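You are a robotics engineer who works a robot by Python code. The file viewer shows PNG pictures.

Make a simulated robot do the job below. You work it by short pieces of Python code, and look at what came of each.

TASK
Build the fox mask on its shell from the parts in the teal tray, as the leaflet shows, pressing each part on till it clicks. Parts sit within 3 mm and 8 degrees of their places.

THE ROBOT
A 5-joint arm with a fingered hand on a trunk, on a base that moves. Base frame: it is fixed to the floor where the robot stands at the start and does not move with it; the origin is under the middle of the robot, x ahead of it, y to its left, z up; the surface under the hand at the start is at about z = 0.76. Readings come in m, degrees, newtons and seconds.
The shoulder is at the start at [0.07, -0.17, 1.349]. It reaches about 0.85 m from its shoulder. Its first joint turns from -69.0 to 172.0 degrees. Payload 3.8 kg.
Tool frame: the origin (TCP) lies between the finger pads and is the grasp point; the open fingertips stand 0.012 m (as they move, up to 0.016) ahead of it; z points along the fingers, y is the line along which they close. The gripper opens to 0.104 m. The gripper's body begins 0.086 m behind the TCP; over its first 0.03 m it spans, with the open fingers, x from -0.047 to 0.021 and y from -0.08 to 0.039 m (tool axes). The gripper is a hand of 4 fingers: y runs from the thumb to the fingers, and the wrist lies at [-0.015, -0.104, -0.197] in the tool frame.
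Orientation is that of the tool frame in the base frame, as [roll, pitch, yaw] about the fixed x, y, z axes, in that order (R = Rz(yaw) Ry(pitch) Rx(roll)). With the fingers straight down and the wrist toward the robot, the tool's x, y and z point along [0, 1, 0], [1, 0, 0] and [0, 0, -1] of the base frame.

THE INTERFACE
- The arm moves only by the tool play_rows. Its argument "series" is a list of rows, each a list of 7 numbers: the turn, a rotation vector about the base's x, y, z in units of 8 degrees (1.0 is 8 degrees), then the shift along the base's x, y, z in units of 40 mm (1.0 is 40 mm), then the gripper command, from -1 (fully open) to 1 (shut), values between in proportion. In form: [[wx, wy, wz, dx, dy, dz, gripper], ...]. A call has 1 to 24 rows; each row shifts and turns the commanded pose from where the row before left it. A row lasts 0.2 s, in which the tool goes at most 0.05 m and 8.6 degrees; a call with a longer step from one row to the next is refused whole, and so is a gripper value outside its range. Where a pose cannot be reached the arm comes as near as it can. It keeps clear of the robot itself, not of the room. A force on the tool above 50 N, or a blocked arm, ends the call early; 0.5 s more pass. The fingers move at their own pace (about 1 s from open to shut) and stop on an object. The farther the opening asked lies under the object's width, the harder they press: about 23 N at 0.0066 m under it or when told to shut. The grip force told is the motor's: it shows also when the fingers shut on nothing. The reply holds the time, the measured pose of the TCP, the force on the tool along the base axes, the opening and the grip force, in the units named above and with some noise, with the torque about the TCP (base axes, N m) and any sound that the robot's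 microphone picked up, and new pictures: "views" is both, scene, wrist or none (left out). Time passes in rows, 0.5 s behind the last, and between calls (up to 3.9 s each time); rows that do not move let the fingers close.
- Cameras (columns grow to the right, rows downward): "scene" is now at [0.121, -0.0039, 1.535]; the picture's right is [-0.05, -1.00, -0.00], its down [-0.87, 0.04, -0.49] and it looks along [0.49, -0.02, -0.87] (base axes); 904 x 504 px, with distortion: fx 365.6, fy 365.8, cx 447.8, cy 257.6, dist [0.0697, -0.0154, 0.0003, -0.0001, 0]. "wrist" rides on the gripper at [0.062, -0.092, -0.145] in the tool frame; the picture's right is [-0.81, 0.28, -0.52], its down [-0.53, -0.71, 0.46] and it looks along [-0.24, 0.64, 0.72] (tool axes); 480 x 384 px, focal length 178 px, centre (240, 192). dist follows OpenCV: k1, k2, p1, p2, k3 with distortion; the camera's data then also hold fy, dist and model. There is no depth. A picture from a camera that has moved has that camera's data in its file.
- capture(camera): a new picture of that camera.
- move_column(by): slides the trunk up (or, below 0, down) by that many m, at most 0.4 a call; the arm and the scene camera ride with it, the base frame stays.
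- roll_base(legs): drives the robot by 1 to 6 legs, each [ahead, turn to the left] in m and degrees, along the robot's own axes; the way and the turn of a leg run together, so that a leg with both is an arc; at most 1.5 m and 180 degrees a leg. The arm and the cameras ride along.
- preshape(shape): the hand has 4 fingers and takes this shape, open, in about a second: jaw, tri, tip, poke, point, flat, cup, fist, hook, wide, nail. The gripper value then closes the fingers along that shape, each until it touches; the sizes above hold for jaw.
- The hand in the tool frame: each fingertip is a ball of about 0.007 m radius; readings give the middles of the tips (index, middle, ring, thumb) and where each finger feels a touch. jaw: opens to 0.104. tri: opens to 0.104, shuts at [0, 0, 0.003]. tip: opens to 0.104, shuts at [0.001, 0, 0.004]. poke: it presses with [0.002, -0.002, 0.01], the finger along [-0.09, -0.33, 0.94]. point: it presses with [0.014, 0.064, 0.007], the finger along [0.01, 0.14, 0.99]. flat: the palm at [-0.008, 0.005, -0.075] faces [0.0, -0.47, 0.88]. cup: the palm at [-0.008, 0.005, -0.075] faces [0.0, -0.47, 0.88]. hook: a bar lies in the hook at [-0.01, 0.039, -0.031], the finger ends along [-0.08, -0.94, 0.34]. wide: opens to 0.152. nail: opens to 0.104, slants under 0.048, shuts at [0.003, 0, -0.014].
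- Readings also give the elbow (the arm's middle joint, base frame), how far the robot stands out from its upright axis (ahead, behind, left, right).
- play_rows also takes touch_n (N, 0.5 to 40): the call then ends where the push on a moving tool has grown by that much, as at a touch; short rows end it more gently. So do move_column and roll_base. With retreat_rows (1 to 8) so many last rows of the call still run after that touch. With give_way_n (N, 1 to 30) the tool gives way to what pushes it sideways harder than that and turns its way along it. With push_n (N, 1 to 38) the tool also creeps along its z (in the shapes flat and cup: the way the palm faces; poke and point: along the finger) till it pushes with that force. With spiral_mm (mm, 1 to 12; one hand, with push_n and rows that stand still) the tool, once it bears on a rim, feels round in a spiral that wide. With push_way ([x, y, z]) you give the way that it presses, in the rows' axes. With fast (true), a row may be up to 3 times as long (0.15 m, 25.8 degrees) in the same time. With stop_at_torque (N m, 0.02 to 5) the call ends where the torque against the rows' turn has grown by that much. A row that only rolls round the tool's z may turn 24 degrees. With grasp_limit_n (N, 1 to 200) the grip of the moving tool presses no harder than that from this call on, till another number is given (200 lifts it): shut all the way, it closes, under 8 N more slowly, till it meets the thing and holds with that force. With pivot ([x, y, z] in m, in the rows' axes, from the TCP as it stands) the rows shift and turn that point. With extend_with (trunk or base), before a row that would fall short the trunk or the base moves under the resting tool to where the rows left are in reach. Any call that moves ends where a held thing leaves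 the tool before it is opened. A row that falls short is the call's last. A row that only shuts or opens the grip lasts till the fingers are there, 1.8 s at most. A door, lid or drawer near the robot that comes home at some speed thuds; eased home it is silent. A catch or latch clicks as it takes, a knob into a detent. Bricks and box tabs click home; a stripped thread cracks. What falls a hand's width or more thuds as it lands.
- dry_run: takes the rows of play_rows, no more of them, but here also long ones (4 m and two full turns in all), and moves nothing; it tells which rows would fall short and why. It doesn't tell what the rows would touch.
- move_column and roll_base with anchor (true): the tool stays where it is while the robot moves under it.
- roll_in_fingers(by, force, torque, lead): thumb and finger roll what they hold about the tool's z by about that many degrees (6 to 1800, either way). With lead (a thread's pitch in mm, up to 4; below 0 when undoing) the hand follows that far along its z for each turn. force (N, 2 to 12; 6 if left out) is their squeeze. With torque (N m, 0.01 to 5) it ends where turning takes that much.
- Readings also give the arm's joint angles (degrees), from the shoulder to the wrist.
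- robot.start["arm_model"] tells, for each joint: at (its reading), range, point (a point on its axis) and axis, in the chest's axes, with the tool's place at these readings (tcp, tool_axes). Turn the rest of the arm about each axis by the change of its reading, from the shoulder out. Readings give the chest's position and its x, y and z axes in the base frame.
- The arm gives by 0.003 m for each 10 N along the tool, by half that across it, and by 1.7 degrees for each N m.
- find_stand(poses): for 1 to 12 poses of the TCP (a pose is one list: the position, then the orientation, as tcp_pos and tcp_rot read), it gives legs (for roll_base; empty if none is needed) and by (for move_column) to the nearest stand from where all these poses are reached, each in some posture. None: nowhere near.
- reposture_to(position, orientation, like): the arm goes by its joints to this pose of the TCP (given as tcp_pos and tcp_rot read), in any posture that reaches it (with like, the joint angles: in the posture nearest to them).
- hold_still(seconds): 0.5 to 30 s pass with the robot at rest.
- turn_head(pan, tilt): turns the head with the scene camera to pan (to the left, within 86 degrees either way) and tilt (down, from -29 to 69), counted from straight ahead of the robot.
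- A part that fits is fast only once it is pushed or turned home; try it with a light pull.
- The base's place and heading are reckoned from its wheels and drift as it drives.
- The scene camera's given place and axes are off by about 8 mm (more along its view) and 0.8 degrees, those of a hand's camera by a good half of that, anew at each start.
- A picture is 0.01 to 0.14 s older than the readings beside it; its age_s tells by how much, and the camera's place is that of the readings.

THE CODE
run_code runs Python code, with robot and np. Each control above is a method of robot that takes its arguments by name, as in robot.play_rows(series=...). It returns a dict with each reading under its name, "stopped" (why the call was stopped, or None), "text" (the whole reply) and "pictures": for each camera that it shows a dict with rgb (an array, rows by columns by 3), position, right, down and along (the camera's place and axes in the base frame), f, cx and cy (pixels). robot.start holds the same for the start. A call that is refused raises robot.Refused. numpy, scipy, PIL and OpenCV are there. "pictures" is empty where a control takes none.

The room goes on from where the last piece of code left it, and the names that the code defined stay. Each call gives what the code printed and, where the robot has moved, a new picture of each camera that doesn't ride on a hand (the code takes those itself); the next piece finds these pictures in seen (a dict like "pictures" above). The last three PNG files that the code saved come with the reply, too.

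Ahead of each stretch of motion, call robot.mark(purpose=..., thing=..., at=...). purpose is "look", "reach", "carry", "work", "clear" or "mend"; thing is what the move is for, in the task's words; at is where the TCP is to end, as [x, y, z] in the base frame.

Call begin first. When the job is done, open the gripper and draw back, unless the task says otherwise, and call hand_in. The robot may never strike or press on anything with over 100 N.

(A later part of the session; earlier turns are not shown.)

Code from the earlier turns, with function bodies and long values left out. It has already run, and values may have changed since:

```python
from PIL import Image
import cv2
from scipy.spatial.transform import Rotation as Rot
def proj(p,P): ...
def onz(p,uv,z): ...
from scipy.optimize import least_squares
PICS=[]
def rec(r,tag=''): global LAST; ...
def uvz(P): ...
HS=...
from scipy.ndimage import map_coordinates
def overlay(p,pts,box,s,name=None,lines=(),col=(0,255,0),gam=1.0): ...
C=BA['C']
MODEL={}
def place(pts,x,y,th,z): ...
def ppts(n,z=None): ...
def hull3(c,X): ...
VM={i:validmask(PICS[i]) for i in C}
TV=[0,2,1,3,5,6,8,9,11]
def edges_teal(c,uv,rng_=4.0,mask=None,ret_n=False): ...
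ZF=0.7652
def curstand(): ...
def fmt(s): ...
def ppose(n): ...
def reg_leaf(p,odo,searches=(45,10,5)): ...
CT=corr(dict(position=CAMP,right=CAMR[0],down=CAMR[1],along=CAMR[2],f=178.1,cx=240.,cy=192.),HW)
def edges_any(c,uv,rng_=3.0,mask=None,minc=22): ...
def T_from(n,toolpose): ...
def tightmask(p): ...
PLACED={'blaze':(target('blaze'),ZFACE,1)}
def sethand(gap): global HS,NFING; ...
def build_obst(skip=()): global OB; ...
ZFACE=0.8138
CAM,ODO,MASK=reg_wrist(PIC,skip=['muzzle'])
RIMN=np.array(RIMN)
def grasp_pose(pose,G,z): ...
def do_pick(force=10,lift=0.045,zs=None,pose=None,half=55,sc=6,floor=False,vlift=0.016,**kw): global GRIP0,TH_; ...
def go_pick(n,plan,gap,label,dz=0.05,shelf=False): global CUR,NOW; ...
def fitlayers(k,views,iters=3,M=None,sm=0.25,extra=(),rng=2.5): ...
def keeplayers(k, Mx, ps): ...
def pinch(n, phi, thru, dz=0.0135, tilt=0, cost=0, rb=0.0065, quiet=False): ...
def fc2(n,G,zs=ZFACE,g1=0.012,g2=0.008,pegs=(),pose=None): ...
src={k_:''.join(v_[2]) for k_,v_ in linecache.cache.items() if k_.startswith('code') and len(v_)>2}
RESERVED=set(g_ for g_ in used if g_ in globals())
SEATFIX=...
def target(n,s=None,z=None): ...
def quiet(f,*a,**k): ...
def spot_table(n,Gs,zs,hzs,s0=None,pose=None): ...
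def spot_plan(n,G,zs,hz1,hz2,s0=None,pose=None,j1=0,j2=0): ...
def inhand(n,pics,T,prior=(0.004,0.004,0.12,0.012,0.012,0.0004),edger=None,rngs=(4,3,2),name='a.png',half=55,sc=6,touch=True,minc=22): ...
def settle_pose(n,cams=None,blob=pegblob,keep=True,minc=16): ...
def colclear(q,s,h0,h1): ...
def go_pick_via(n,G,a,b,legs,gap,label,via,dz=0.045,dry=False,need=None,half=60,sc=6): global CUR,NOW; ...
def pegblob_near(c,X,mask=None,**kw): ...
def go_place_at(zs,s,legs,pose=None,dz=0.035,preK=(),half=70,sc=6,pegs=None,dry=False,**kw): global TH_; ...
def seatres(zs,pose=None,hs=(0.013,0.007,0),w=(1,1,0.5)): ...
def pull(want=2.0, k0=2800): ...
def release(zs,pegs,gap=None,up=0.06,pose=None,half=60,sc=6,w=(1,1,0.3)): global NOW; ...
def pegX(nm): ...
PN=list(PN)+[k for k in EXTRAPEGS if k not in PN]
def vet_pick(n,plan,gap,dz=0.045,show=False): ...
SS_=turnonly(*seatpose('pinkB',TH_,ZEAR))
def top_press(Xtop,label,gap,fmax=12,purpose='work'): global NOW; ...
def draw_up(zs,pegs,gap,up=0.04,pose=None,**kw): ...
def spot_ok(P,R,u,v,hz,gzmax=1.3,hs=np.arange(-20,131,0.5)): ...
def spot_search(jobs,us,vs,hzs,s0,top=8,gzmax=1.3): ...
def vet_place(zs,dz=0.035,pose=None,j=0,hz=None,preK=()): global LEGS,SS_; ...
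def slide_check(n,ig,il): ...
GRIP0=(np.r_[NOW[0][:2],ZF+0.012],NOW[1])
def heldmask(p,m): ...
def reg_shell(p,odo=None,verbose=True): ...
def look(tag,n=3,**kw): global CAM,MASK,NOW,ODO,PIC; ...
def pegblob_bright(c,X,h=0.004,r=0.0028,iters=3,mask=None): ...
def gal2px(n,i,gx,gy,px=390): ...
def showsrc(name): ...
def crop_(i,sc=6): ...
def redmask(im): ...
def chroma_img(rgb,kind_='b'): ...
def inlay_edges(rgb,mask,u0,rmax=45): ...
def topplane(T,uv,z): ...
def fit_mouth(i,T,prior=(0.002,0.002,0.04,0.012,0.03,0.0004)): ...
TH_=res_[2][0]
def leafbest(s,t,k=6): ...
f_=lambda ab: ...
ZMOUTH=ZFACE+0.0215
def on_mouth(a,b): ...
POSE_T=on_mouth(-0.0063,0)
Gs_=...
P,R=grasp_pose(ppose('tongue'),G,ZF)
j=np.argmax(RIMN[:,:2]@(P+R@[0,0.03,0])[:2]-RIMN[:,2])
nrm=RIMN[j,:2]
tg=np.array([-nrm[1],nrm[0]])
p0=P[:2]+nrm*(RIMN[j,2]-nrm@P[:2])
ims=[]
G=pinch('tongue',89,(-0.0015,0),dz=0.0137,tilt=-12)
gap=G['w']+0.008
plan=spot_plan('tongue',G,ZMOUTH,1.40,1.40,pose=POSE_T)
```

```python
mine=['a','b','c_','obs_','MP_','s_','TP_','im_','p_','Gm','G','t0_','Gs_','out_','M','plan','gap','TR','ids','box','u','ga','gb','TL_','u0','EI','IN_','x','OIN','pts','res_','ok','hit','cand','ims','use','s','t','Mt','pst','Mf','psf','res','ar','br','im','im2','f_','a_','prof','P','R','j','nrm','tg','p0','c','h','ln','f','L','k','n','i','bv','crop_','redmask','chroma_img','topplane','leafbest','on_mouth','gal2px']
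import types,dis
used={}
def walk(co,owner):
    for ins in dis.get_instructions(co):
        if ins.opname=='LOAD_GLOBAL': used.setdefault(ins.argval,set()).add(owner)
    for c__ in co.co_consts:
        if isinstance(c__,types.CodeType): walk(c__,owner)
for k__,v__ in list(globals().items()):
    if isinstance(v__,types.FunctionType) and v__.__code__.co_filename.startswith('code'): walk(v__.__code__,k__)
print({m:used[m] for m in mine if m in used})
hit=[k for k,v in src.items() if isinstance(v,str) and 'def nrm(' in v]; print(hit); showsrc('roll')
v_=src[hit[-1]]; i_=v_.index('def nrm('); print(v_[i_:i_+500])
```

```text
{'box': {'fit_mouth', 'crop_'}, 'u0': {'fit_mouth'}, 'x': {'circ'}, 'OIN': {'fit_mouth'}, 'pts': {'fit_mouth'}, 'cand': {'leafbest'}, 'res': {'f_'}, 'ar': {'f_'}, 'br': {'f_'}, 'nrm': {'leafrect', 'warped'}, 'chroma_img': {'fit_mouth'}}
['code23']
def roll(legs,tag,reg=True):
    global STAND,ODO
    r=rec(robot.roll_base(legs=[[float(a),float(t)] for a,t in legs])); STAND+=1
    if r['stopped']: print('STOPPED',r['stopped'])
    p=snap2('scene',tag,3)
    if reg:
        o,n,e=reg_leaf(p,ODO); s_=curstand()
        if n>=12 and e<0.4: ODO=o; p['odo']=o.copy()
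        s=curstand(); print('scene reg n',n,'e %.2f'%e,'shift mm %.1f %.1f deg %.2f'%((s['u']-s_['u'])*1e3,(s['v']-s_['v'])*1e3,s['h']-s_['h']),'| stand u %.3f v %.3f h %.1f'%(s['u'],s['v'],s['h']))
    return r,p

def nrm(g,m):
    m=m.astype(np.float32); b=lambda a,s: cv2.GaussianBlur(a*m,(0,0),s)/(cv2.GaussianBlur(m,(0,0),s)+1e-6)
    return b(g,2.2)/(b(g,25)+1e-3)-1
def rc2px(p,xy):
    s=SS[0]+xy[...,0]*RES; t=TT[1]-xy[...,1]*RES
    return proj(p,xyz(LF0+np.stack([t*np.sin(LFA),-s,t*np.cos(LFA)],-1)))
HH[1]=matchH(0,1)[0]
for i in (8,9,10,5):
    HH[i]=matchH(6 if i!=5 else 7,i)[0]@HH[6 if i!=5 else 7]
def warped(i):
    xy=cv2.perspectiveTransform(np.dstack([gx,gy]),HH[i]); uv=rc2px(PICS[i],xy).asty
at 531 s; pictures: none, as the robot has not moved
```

```python
exec(v_[i_:v_.index('def rc2px')])
RESERVED|=set(used)
p=[q for q in (PICS.values() if isinstance(PICS,dict) else PICS) if q.get('tag')=='tongue_pick'][-1]
o,n_,e=reg_leaf(p,ODO); print(n_,e,curstand())
if n_>=12 and e<0.4: ODO=o; p['odo']=o.copy()
print(curstand())
plan=(0,G,dict(plan[2],h=curstand()['h'],u=curstand()['u'],v=curstand()['v']),plan[3],[],plan[5])
if vet_pick('tongue',plan,gap): go_pick('tongue',plan,gap,'tongue',0.04)
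```

```text
121 0.05325784510386459 {'u': np.float64(-0.009067796501348317), 'v': np.float64(0.23918465909883516), 'h': np.float64(60.216075098328865), 'hz': np.float64(1.3996), 'q': array([-0.0593,  0.2688,  1.7785, -1.0926,  0.5411])}
{'u': np.float64(-0.010127773485074744), 'v': np.float64(0.2396157660035595), 'h': np.float64(60.07836164036594), 'hz': np.float64(1.3996), 'q': array([-0.0593,  0.2688,  1.7785, -1.0926,  0.5411])}
carry q [ -4.  42.  63. -68.  82.] sweep 1 knots 6 0 len [69.  0.] legs [] | u -0.010 v 0.240 h 60 hz 1.40 gz 1.29 gxy 0.00 q [  2.  38.  48. -56.  77.]
{'table': 0.031, 'shell': 0.053, 'parts': 0.034, 'shelf': 0.122, 'leaf': 0.061, 'wall': 0.255}
carry q [ -4.  41.  62. -66.  81.] sweep 1 knots 6 0 len [70.  0.] legs [] | u -0.010 v 0.240 h 60 hz 1.40 gz 1.29 gxy 0.00 q [  2.  38.  48. -56.  77.]
err mm [ 0.5  1.  -1.5] deg [ 0.13  0.05 -0.01] dq [ 0.3 -0.1 -0.3  0.1 -0.3] rows 14 
residual at the target [-0.01 -0.01 -0.  ]
reg 169 x [ 0.93 -0.55  0.03  0.05  0.08  0.24] parts 3 leaf 42 pegs 0 res [0.29, 0.07]
pose in this picture vs model mm,deg [-0.17 -0.14 -0.29] err 0.35 71
at 535 s; pictures: scene, a.png
```

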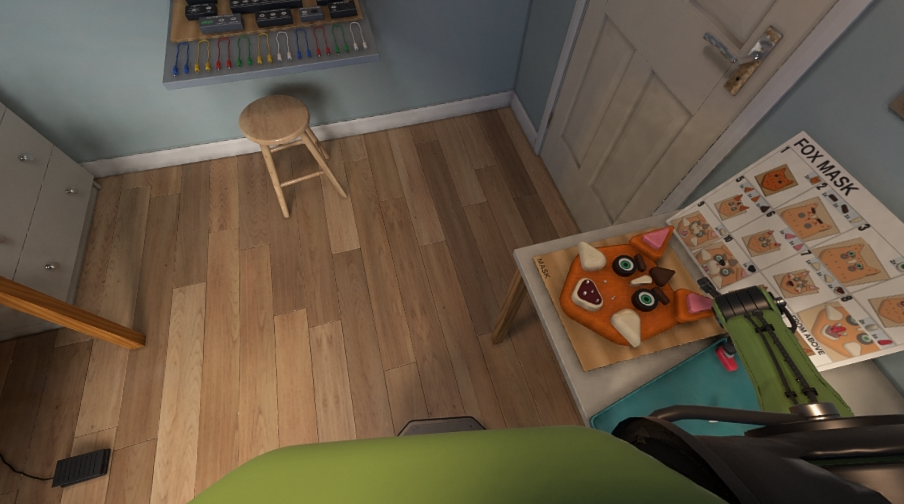

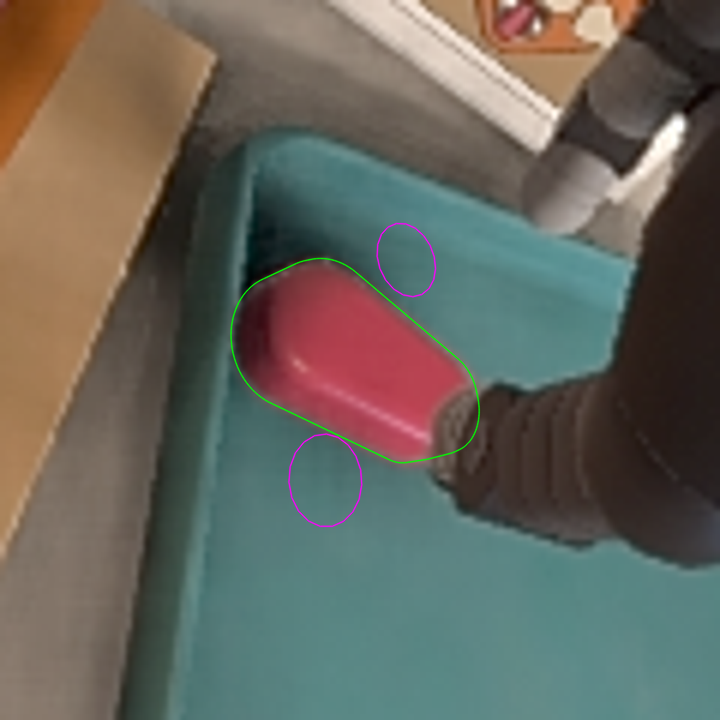

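```python
do_pick(11,0.04,zs=ZMOUTH,pose=POSE_T,half=55,sc=6)
```

```text
move res [-0.01 -0.01 -0.  ] reading-plan mm [-0.5 -1.8 -0.4] F [0.0, -1.1, -0.7] gap 0.0299 0.1 |  {"joints allow a turn about the tool's z of": [0.0, 0.0]}
grip 0.0164 11.3 [-0.6, 1.0, 2.5] [[0.0007, 0.0079, 0.0046], None, None, [0.0007, -0.0119, 0.0051]] 
reg 170 x [-0.54 -0.67  0.14  0.01  0.02  0.75] parts 2 leaf 24 pegs 0 res [0.2, 0.14]
tool above floor mm [16.2 15.4 13.7]
move res [-2.55 -2.53 -0.94] reading-plan mm [-1.1 -2.2 -1.3] F [-0.2, -0.6, -0.4] gap 0.0162 10.9 |  {'touch': [[0.001, 0.0082, 0.0053], None, None, [0.0012, -0.0109, 0.005]], "joints allow a turn about the tool's z of": [0.0, 0.0]}
reg 171 x [ 0.35  1.   -0.12  0.01  0.03 -0.02] parts 2 leaf 43 pegs 0 res [0.18, 0.08]
inhand d [-2.1  -3.32 -1.93 -0.25 -0.15 -0.6 ] sd [0.23 0.28 0.98 0.68 0.67 0.36] n [74, 84] res [0.64, 0.43] touch [-0.8 -2.5] pegs 0
part in tool mm [ 3.7 -2.6 15.6]
at 540 s; pictures: scene, a.png
```

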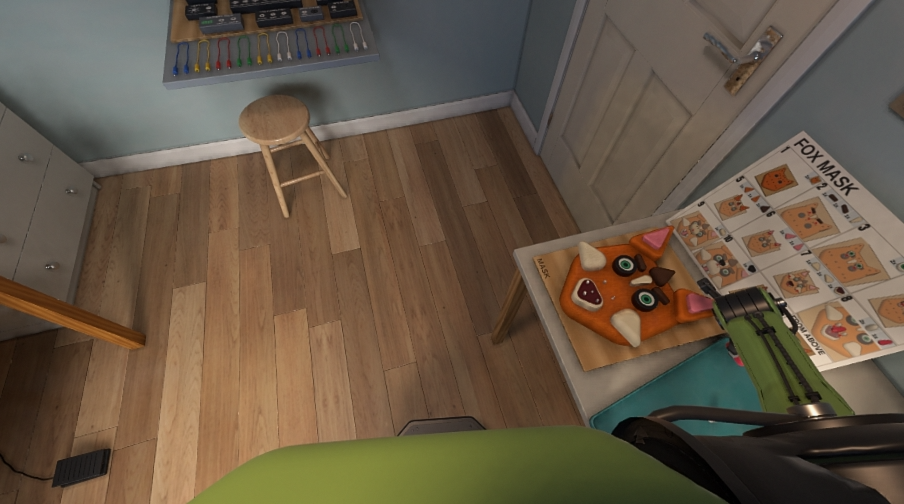

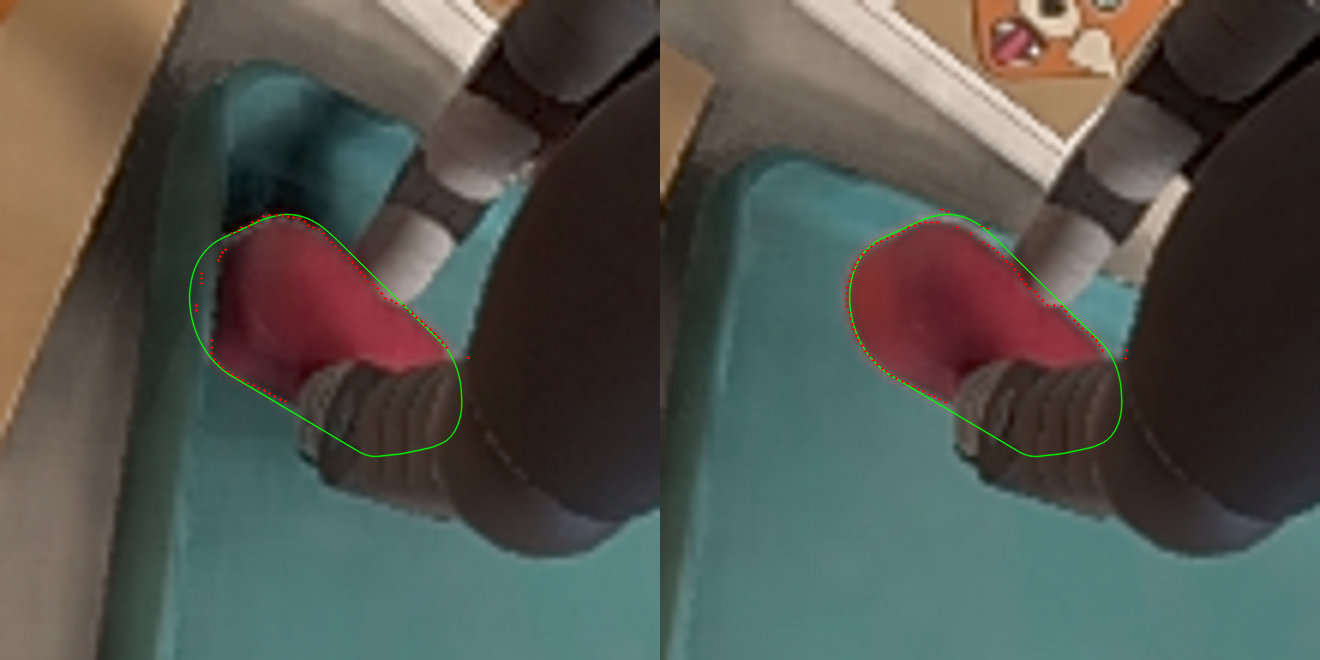

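```python
def redness(rgb):
    f=rgb.astype(np.float32)+4; r=np.clip((f[...,0]-f[...,1])/(f[...,0]+f[...,1]),-0.3,0.6); return np.dstack([r,r,r])*150+60
def red_edger(c,uv,rg,m,minc=None):
    e=edges_any(c,uv,rg,m,18); R_img=redness(c['rgb'])[...,0]; cen=uv.mean(0); d=e-cen; d/=np.linalg.norm(d,axis=1,keepdims=True)
    ins=map_coordinates(R_img,[(e-2*d)[:,1],(e-2*d)[:,0]],order=1); return e[ins>95]
def red_edger2(c,uv,rg,m,minc=None):
    return edges_any(dict(c,rgb=redness(c['rgb'])),uv,rg,m,45)
for ed,nm_ in((red_edger,'a.png'),(red_edger2,'b.png')):
    T1=inhand('tongue',[PICS[171]],TH_,prior=(0.003,0.003,0.08,0.02,0.04,0.001),edger=ed,name=nm_,half=45,sc=9); print((T1[1]*1e3).round(1), Rot.from_matrix(T1[0]@T_from('tongue',GRIP0)[0].T).as_rotvec(degrees=True).round(1))
print(T_from('tongue',GRIP0)[1]*1e3, PICS[171]['state'].get('finger_tips',PICS[171]['state'].keys()))
```

```text
inhand d [ 0.96  1.06 -0.29 -0.31 -0.83 -2.26] sd [0.29 0.45 1.49 1.11 1.58 0.62] n [84] res [0.25] touch [-1.8 -2. ] pegs 0
[ 3.1 -1.6 18. ] [ 1.  -1.   2.1]
inhand d [ 0.92  0.96 -0.72 -0.24 -0.83 -2.24] sd [0.29 0.45 1.5  1.11 1.65 0.61] n [85] res [0.22] touch [-1.7 -2.1] pegs 0
[ 3.2 -1.7 18. ] [ 1.  -1.   2.5]
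[ 1.6217  0.7718 15.4093] dict_keys(['stopped', 'text', 'time_s', 'tcp_pos', 'tcp_rot', 'ft_force', 'torque', 'finger_gap', 'gripper_force', 'shape', 'fingertips', 'touch', 'joint angles', 'elbow', "joints allow a turn about the tool's z of", 'trunk travel left (down, up)', 'robot x, y, heading', 'stands out', 'chest position', 'chest axes', 'head pan, tilt', 'tag'])
at 540 s; pictures: a.png, b.png
```

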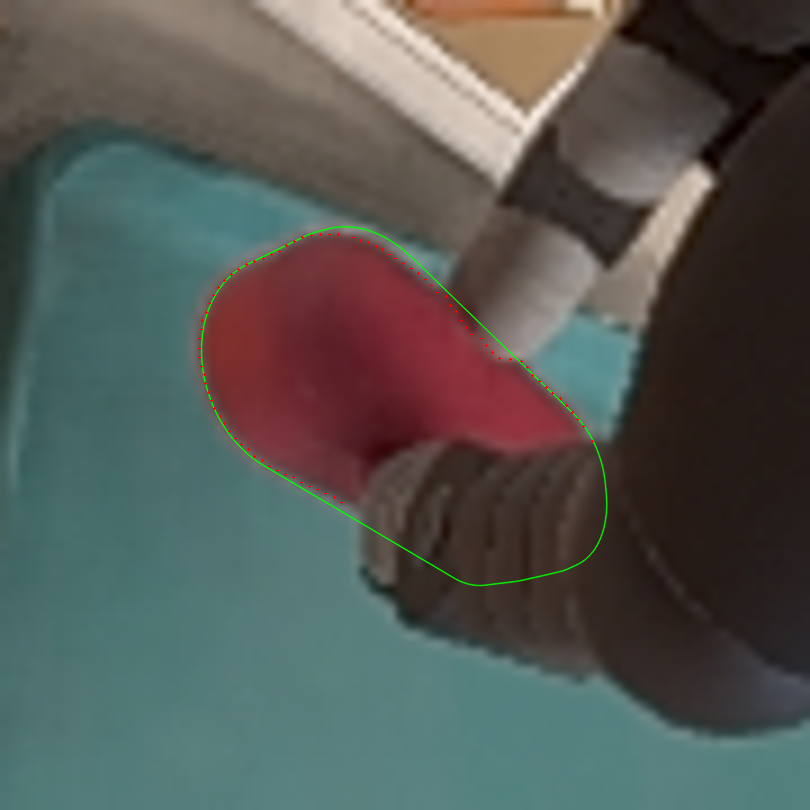

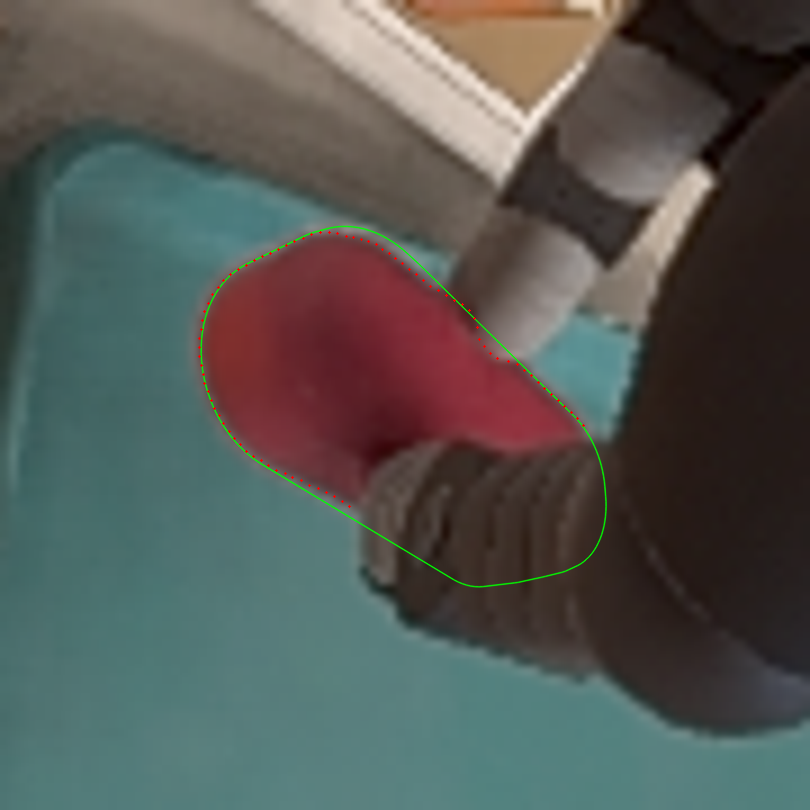

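```python
for i in(162,163,165,170,171):
    st=PICS[i]['state']; ft=np.array(st['fingertips']); print(i,st['finger_gap'],[(ft[j]*1e3).round(1).tolist() for j in(0,3)],[((np.array(st['touch'][j])-ft[j])*1e3).round(1).tolist() for j in(0,3)])
showsrc('edges_teal')
ims=[]
for i in(169,108,117,99):
    c=dict(C[i],rgb=PICS[i]['rgb']); X=ppts('tongue'); uu=proj(c,X); e=edges_teal(C[i],uu,2.5,VM[i]); m_=uu.mean(0).astype(int); hh=int(np.ptp(uu,axis=0).max()*0.65)+3; sc_=int(760/2/hh)+1; bx=(m_[0]-hh,m_[1]-hh,m_[0]+hh,m_[1]+hh)
    im=overlay(c,[],bx,sc_,lines=[hull3(c,X)],gam=0.7)
    for a in e: cv2.circle(im,tuple(np.round((a-bx[:2]+.5)*sc_-.5).astype(int).tolist()),2,(255,255,0),-1)
    ims.append(cv2.resize(im,(760,760)))
Image.fromarray(np.vstack([np.hstack(ims[:2]),np.hstack(ims[2:])])).save('a.png')
```

```text
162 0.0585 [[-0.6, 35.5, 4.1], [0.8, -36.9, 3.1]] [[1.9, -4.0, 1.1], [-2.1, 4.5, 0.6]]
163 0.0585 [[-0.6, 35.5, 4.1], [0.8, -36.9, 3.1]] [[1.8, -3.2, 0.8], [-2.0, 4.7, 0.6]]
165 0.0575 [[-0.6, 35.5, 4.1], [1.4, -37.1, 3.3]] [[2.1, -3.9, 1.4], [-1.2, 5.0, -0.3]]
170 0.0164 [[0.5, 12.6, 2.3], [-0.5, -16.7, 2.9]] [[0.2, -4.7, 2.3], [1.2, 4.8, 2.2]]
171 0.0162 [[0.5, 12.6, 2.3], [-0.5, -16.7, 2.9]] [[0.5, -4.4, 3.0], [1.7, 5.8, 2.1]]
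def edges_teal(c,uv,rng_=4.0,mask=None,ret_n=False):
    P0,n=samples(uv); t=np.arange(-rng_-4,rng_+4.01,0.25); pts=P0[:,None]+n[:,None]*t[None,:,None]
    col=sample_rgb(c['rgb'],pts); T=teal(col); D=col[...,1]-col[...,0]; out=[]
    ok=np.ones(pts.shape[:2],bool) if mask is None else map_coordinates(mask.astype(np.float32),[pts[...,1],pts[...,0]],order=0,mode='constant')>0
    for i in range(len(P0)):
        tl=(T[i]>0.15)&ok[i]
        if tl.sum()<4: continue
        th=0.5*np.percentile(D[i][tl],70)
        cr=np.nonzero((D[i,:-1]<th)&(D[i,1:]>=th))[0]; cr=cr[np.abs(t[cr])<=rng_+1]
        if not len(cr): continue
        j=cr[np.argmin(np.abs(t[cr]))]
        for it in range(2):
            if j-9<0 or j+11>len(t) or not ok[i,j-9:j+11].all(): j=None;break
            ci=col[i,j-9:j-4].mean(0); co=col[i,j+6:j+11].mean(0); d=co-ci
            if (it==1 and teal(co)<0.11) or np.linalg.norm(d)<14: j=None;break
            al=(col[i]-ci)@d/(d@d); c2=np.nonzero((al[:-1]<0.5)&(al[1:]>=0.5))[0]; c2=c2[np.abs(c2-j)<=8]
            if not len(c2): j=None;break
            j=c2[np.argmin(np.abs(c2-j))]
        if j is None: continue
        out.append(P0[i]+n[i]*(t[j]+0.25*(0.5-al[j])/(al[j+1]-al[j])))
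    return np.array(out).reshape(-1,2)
at 540 s; pictures: a.png
```

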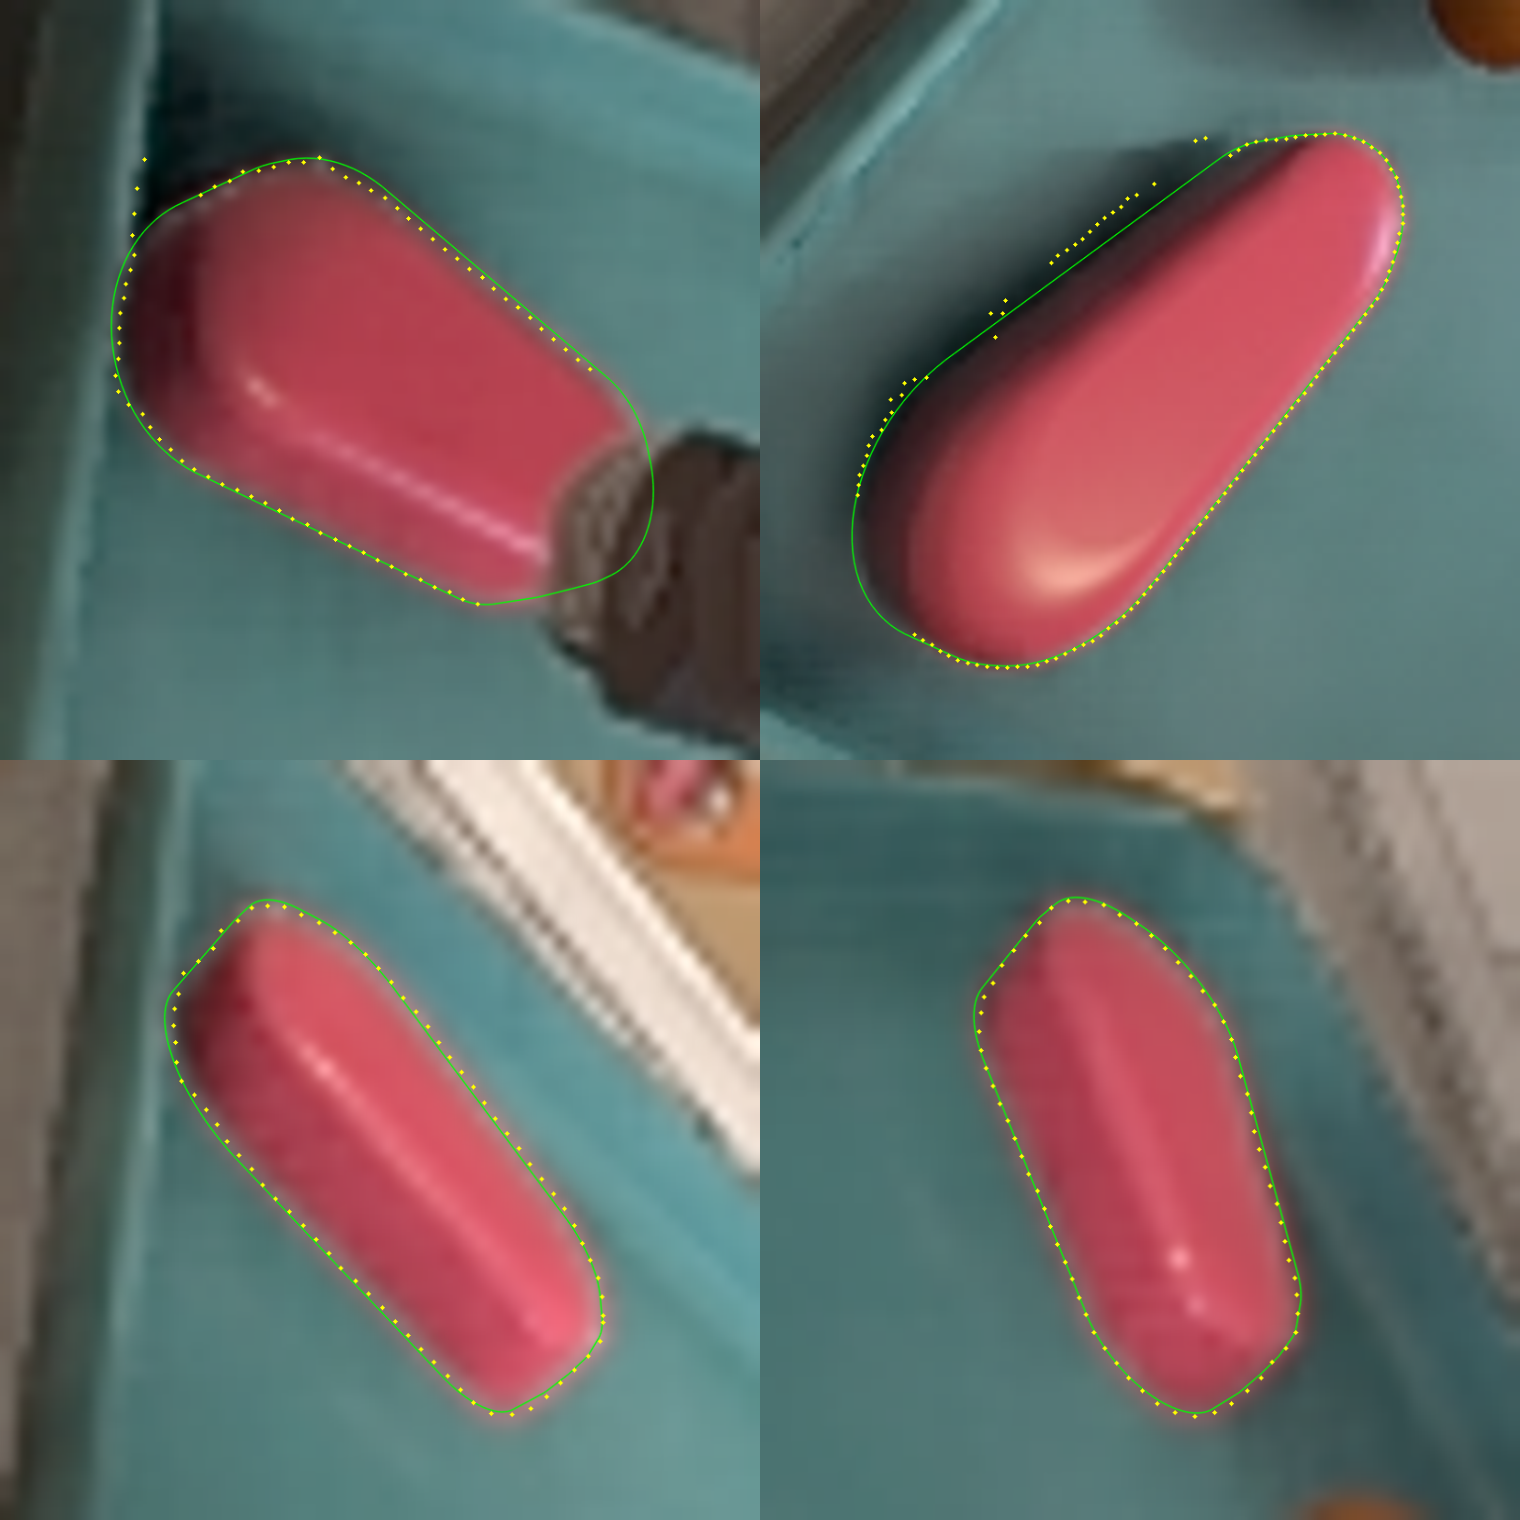

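```python
look('tongue_still',6); st=PIC['state']; print(PICS[170]['state']['time_s'],PICS[171]['state']['time_s'],st['time_s'],st['finger_gap'],st['touch'],st['fingertips'])
r_=robot.capture(camera='wrist'); print(r_['text'][:900])
uu=proj(CT,TH_[1]).astype(int); bx=(uu[0]-45,uu[1]-45,uu[0]+40,uu[1]+35)
cr=lambda i:cv2.resize(np.clip((PICS[i]['rgb'][bx[1]:bx[3],bx[0]:bx[2]]/255.)**0.6*255,0,255).astype(np.uint8),None,fx=6,fy=6,interpolation=cv2.INTER_CUBIC)
rd=lambda i:cv2.resize(np.clip(redness(PICS[i]['rgb'])[bx[1]:bx[3],bx[0]:bx[2],0]*1.7,0,255).astype(np.uint8),None,fx=6,fy=6,interpolation=cv2.INTER_CUBIC)
j=PIC['id']; Image.fromarray(np.vstack([np.hstack([cr(170),cr(171),cr(j)]),np.hstack([np.dstack([rd(170),rd(171),rd(171)]),np.dstack([rd(171),rd(j),rd(j)]),np.dstack([rd(170),rd(j),rd(j)])])])).save('a.png')
```

```text
reg 172 x [ 0.04  0.01 -0.01  0.    0.04 -0.03] parts 2 leaf 44 pegs 0 res [0.18, 0.08]
538.9 540.4 540.4 0.0162 [[0.001, 0.0082, 0.0053], None, None, [0.0012, -0.0109, 0.005]] [[0.0005, 0.0126, 0.0023], [-0.0079, -0.0018, -0.0586], [-0.0251, -0.0041, -0.066], [-0.0005, -0.0167, 0.0029]]
taken
at 540 s; pictures: a.png
```

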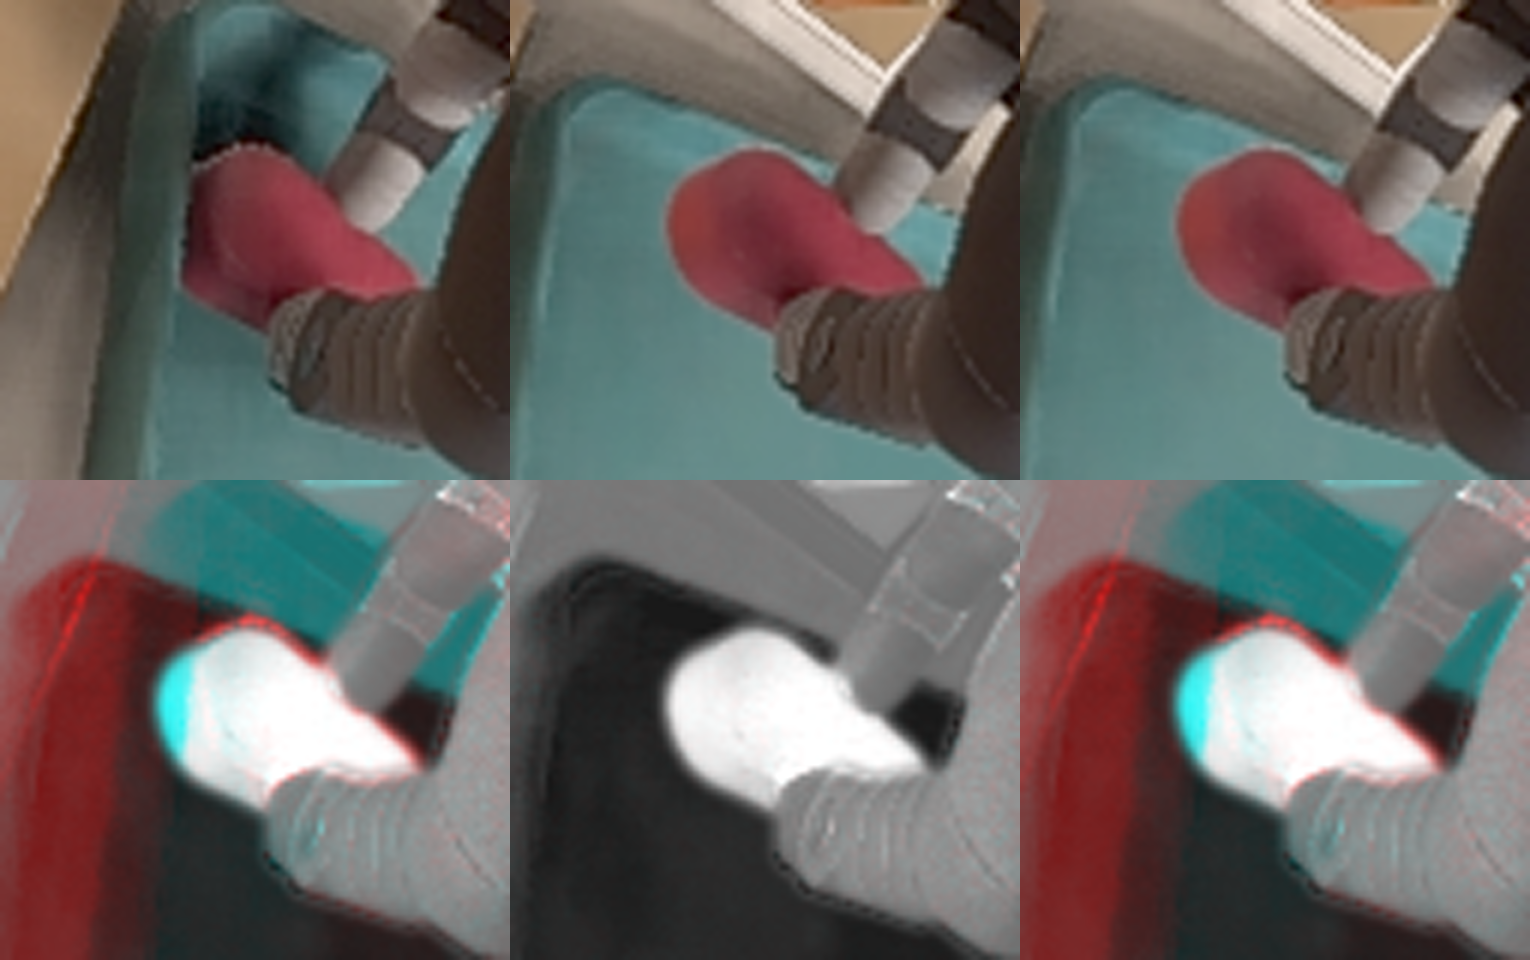

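```python
r=rec(robot.hold_still(seconds=1.0)); print(r['time_s'],r['finger_gap'],r['gripper_force'],r['touch'],r['fingertips'][0],r['fingertips'][3])
look('tongue_still2',6); j2=PIC['id']
def shift_red(i1,i2):
    A=redness(PICS[i1]['rgb'])[...,0]; B=redness(PICS[i2]['rgb'])[...,0]; m=((cv2.dilate((A>100).astype(np.uint8),np.ones((5,5)))>0)&(tightmask(PICS[i1])>0)); yy,xx=np.nonzero(m); k=(xx>bx[0])&(xx<bx[2])&(yy>bx[1]+15)&(yy<bx[3]); yy,xx=yy[k],xx[k]
    s=least_squares(lambda d:map_coordinates(B,[yy+d[1],xx+d[0]],order=3)-A[yy,xx],[0.01,0.01],diff_step=None,x_scale=1,loss='soft_l1',f_scale=5); return s.x.round(2)
print('px shift',shift_red(171,j),shift_red(j,j2))
Image.fromarray(np.hstack([cr(j),cr(j2),np.dstack([rd(j),rd(j2),rd(j2)])])).save('a.png')
```

```text
541.4 0.0162 10.5 [[0.001, 0.0082, 0.005], None, None, [0.0017, -0.0111, 0.0049]] [0.0005, 0.0126, 0.0023] [-0.0005, -0.0167, 0.0029]
reg 173 x [ 0.   -0.25  0.02  0.    0.04 -0.1 ] parts 2 leaf 43 pegs 0 res [0.2, 0.07]
px shift [-0. -0.] [0.01 0.03]
at 541 s; pictures: scene, a.png
```

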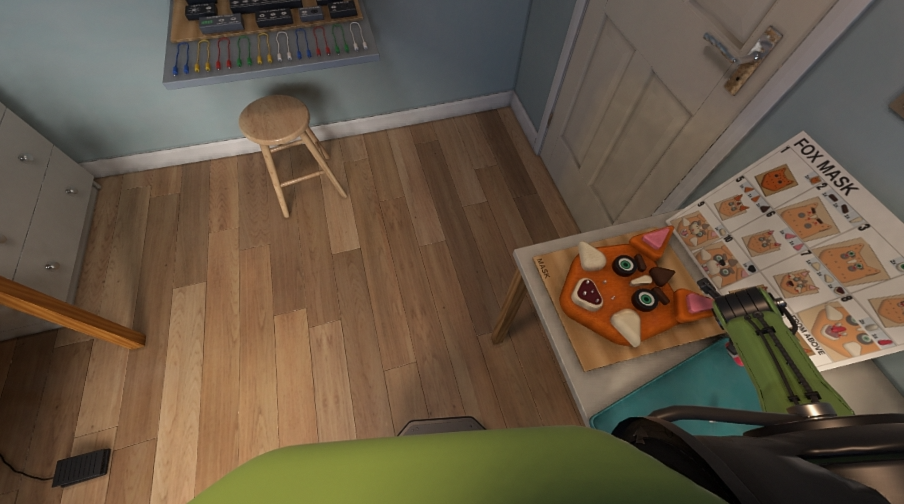

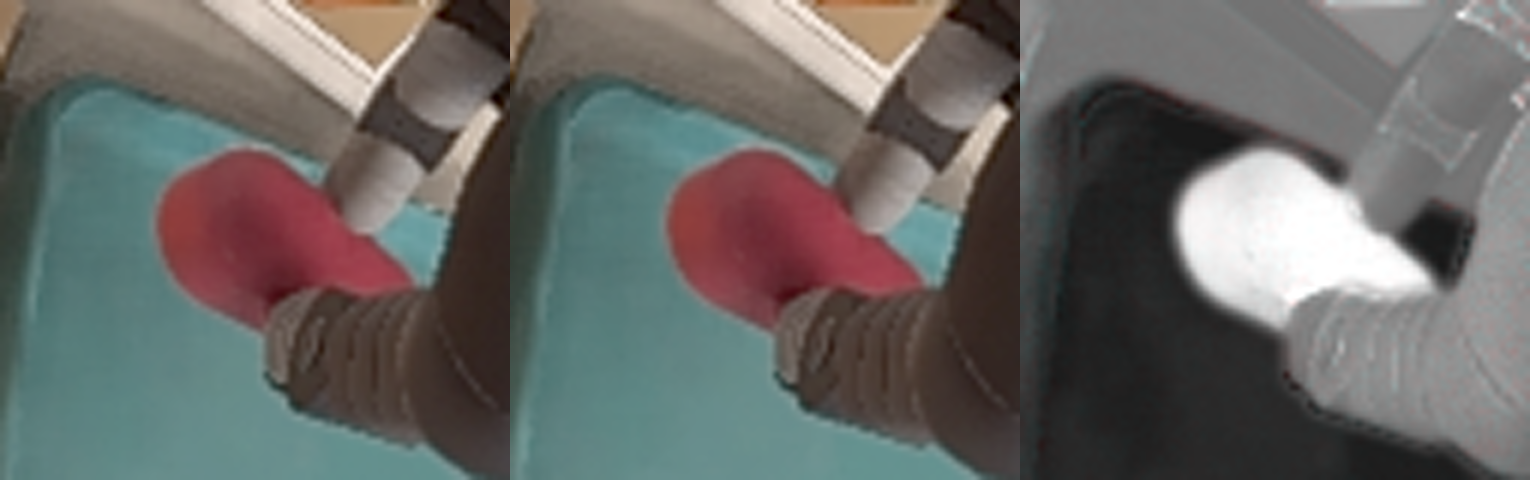

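```python
def rg_img(rgb):
    f=rgb.astype(np.float32); r=f[...,0]-f[...,1]; return np.dstack([r,r,r])/np.sqrt(3)+100
def rimhidden(c,e,zt=0.779):
    X=onz(c,e,zt); return (X[:,:2]@RIMN[:,:2].T-RIMN[:,2]).max(1)>-0.0045
def edges_rg(c,uv,rg,m,minc=None):
    e=edges_any(dict(c,rgb=rg_img(c['rgb'])),uv,rg,m,22)
    if not len(e): return e
    d=e-uv.mean(0); d/=np.linalg.norm(d,axis=1,keepdims=True); I=c['rgb'].astype(np.float32); I=I[...,0]-I[...,1]
    return e[(map_coordinates(I,(e-2*d).T[::-1],order=1)>14)&(map_coordinates(I,(e+2.5*d).T[::-1],order=1)<0)]
_et=edges_teal
def edges_teal(c,uv,rg,m):
    e=edges_rg(c,uv,rg,m); return e[~rimhidden(c,e)] if len(e) else e
try: Mt,pst=fitlayers('tongue',TV,M=MODEL['tongue'])
finally: edges_teal=_et
keeplayers('tongue',Mt,pst); print(MODEL['tongue']['c']*1e3)
T0_=T_from('tongue',GRIP0)
for pr in((0.003,0.003,0.08,0.02,0.03,0.0005),(0.003,0.003,0.08,0.02,0.03,0.002)):
    T1=inhand('tongue',[PICS[171],PICS[173]],TH_,prior=pr,edger=edges_rg,name='a.png',half=42,sc=9); print((T1[1]*1e3).round(1), Rot.from_matrix(T1[0]@T0_[0].T).as_rotvec(degrees=True).round(1))
```

```text
tongue h 13.8 err 0.129 17 {'tongue': [-2.37, -4.7, 0.55]}
  z 0.0 [[10.4, 0.0, 8.7], [-17.3, 0.0, 11.5]]
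  z 4.1 [[12.1, 0.0, 8.3], [-17.4, 0.0, 11.8]]
  z 7.6 [[12.5, 0.0, 8.1], [-17.4, 0.0, 12.2]]
  z 10.4 [[12.1, 0.0, 8.5], [-17.2, 0.0, 12.5]]
  z 12.4 [[10.8, 0.0, 9.0], [-17.0, 0.0, 11.6]]
  z 13.8 [[8.7, 0.0, 8.3], [-16.2, 0.0, 10.5]]
gauge [5.17 0.  ] 0.0 [-0.1   0.37]
[[ 17.0823  -0.       8.6446]
 [-12.0357  -0.      12.5472]]
inhand d [-1.16  0.15  2.8  -0.1   0.06 -0.98] sd [0.24 0.31 1.26 1.09 1.42 0.41] n [74, 75] res [0.22, 0.22] touch [-0.2 -2.3] pegs 0
[ 5.  -2.6 16.3] [ 0.3 -0.1 -0.4]
inhand d [-0.37  1.28  3.18  0.03 -0.51 -2.75] sd [0.3  0.43 1.23 1.08 1.37 0.6 ] n [75, 75] res [0.16, 0.15] touch [-1.4 -1.4] pegs 0
[ 4.4 -1.4 18.2] [ 0.1 -0.7 -0.7]
at 541 s; pictures: a.png
```

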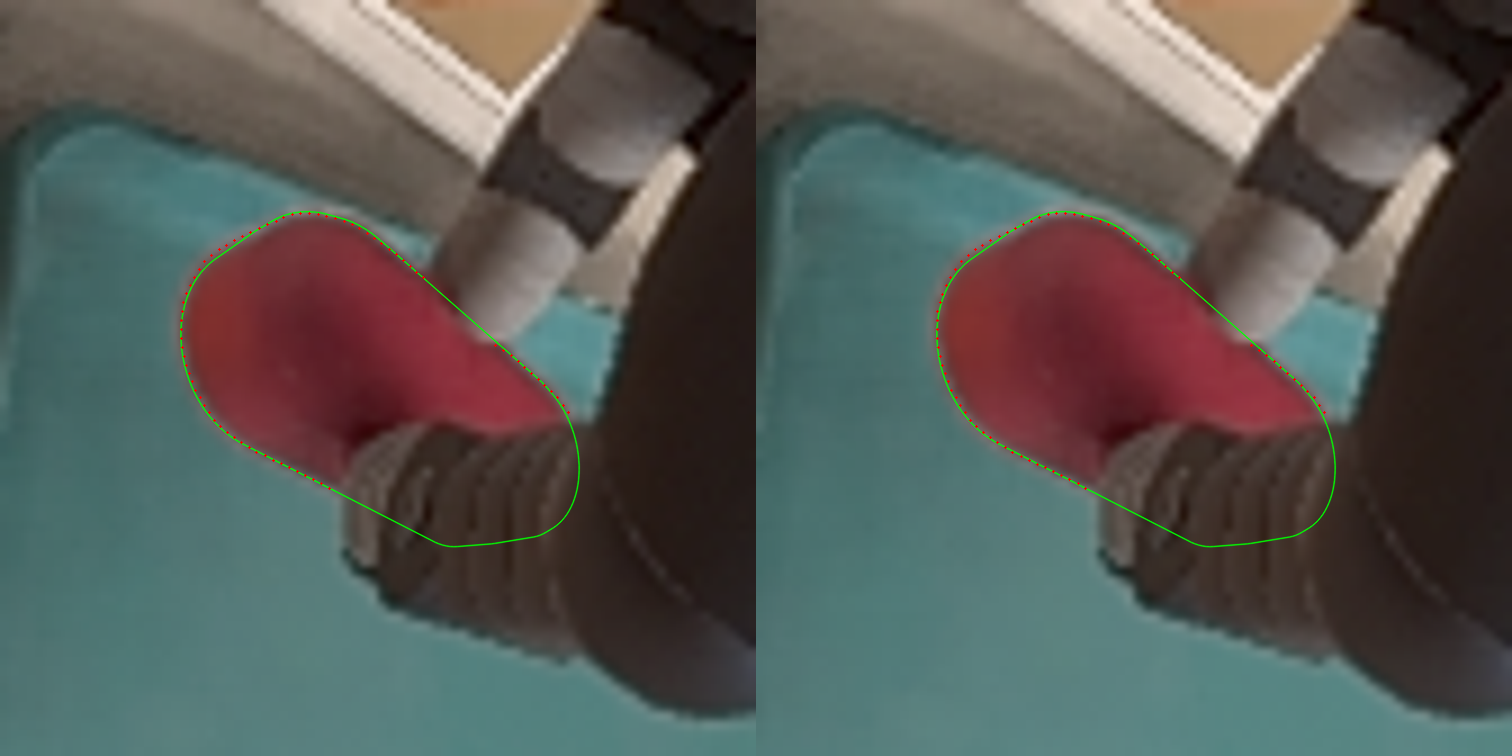

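```python
TH_=inhand('tongue',[PICS[171],PICS[173]],TH_,prior=(0.003,0.003,0.08,0.02,0.03,0.0012),edger=edges_rg,name=None); print((TH_[1]*1e3).round(1)); TL_=TH_
TR=vet_place(ZMOUTH,pose=POSE_T,hz=1.40); print(fmt(SS_),LEGS)
```

```text
inhand d [-0.55  1.    3.02 -0.04 -0.48 -2.32] sd [0.29 0.4  1.23 1.08 1.37 0.56] n [75, 75] res [0.17, 0.16] touch [-1.1 -1.6] pegs 0
[ 4.5 -1.7 17.8]
turn only: u -0.010 v 0.240 h 81 hz 1.40 gz 0.43 gxy 0.00 q [-41.  52. 101. -31.  52.] clear 0.052
residual seat [ 0.08 -0.07 -0.05] hover [-1.33  0.67 -1.07] [-47.  63. 108. -36.  65.]
carry q [-38.  59.  98. -45.  71.] sweep 0.029 knots 1 1 len [36. 10.] legs [[0.0, 20.67]] | u -0.010 v 0.240 h 81 hz 1.40 gz 0.00 gxy 0.00 q [-41.  52. 101. -31.  52.]
first leg {'table': 0.022, 'shell': 0.048, 'parts': 0.043, 'shelf': 0.104, 'leaf': 0.066, 'wall': 0.252}
sweep 0.029
last leg {'table': 0.088, 'shell': 0.045, 'parts': 0.025, 'shelf': 0.21, 'leaf': 0.244, 'wall': 0.426}
u -0.010 v 0.240 h 81 hz 1.40 gz 0.00 gxy 0.00 q [-41.  52. 101. -31.  52.] [[0, np.float64(20.668069064464163)]]
at 541 s; pictures: none, as the robot has not moved
```

```python
go_place_at(ZMOUTH,SS_,LEGS,pose=POSE_T,dz=0.03,half=70,sc=6,prior=(0.001,0.001,0.03,0.012,0.03,0.0005)); seatres(ZMOUTH,pose=POSE_T); print(LAST['finger_gap'],LAST['touch'],LAST['fingertips'])
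```

```text
residual seat [ 0.08 -0.07 -0.05] hover [-1.06  0.59 -0.45] [-46.  61. 107. -35.  62.]
carry q [-38.  60.  99. -44.  70.] sweep 0.029 knots 1 6 len [36. 10.] legs [[0.0, 20.67]] | u -0.010 v 0.240 h 81 hz 1.40 gz 0.00 gxy 0.00 q [-41.  52. 101. -31.  52.]
first leg {'table': 0.022, 'shell': 0.048, 'parts': 0.043, 'shelf': 0.104, 'leaf': 0.066, 'wall': 0.252}
err mm [-0.7 -1.2  0.9] deg [ 0.07  0.   -0.28] dq [-0.4  0.4  0.5 -0.6  0.9] rows 10 
scene reg n 14 e 0.07 shift mm -1.3 -0.6 deg -0.18 | stand u -0.011 v 0.240 h 80.6
residual at the target [ 0.18 -0.16 -0.11]
err mm [-1.6 -0.   0.9] deg [0.07 0.03 0.22] dq [-0.   0.1  0.5 -0.4 -0.1] rows 5 
reg 175 x [ 1.42  2.19 -0.1  -0.02 -0.05  0.5 ] parts 0 leaf 28 pegs 1 res [0.06, 0.05]
shell reg 175 x [-0.61 -0.67  0.09 -0.01 -0.08  0.34] ['ringA', 'browB', 'blaze', 'tri', 'cheekB', 'pinkA'] leaf 28 pegs 2 res [0.26, 0.04, 0.27]
inhand d [-0.38  0.59 -1.14  0.05  1.17  0.06] sd [0.2  0.29 1.04 0.67 1.23 0.38] n [84] res [0.17] touch [-1.2 -2. ] pegs 0
seat error mm (up,left,z) [-0.93  0.52 31.32] deg (about up,left,z) [-0.9  1.3 -1.5]
h 0.013 residual (up,left,z) [-0.4  0.1  0.1] [-43.  55. 104. -33.  54.]
h 0.007 residual (up,left,z) [-0.2  0.1  0.1] [-42.  54. 103. -32.  52.]
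h 0 residual (up,left,z) [ 0. -0. -0.] [-41.  52. 101. -32.  50.]
0.0145 [[0.0001, 0.0085, 0.0053], None, None, [0.0021, -0.01, 0.0051]] [[0.0018, 0.0133, 0.0037], [-0.0079, -0.0018, -0.0586], [-0.0251, -0.0041, -0.066], [0.0004, -0.015, 0.003]]
at 547 s; pictures: scene, a.png, b.png
```

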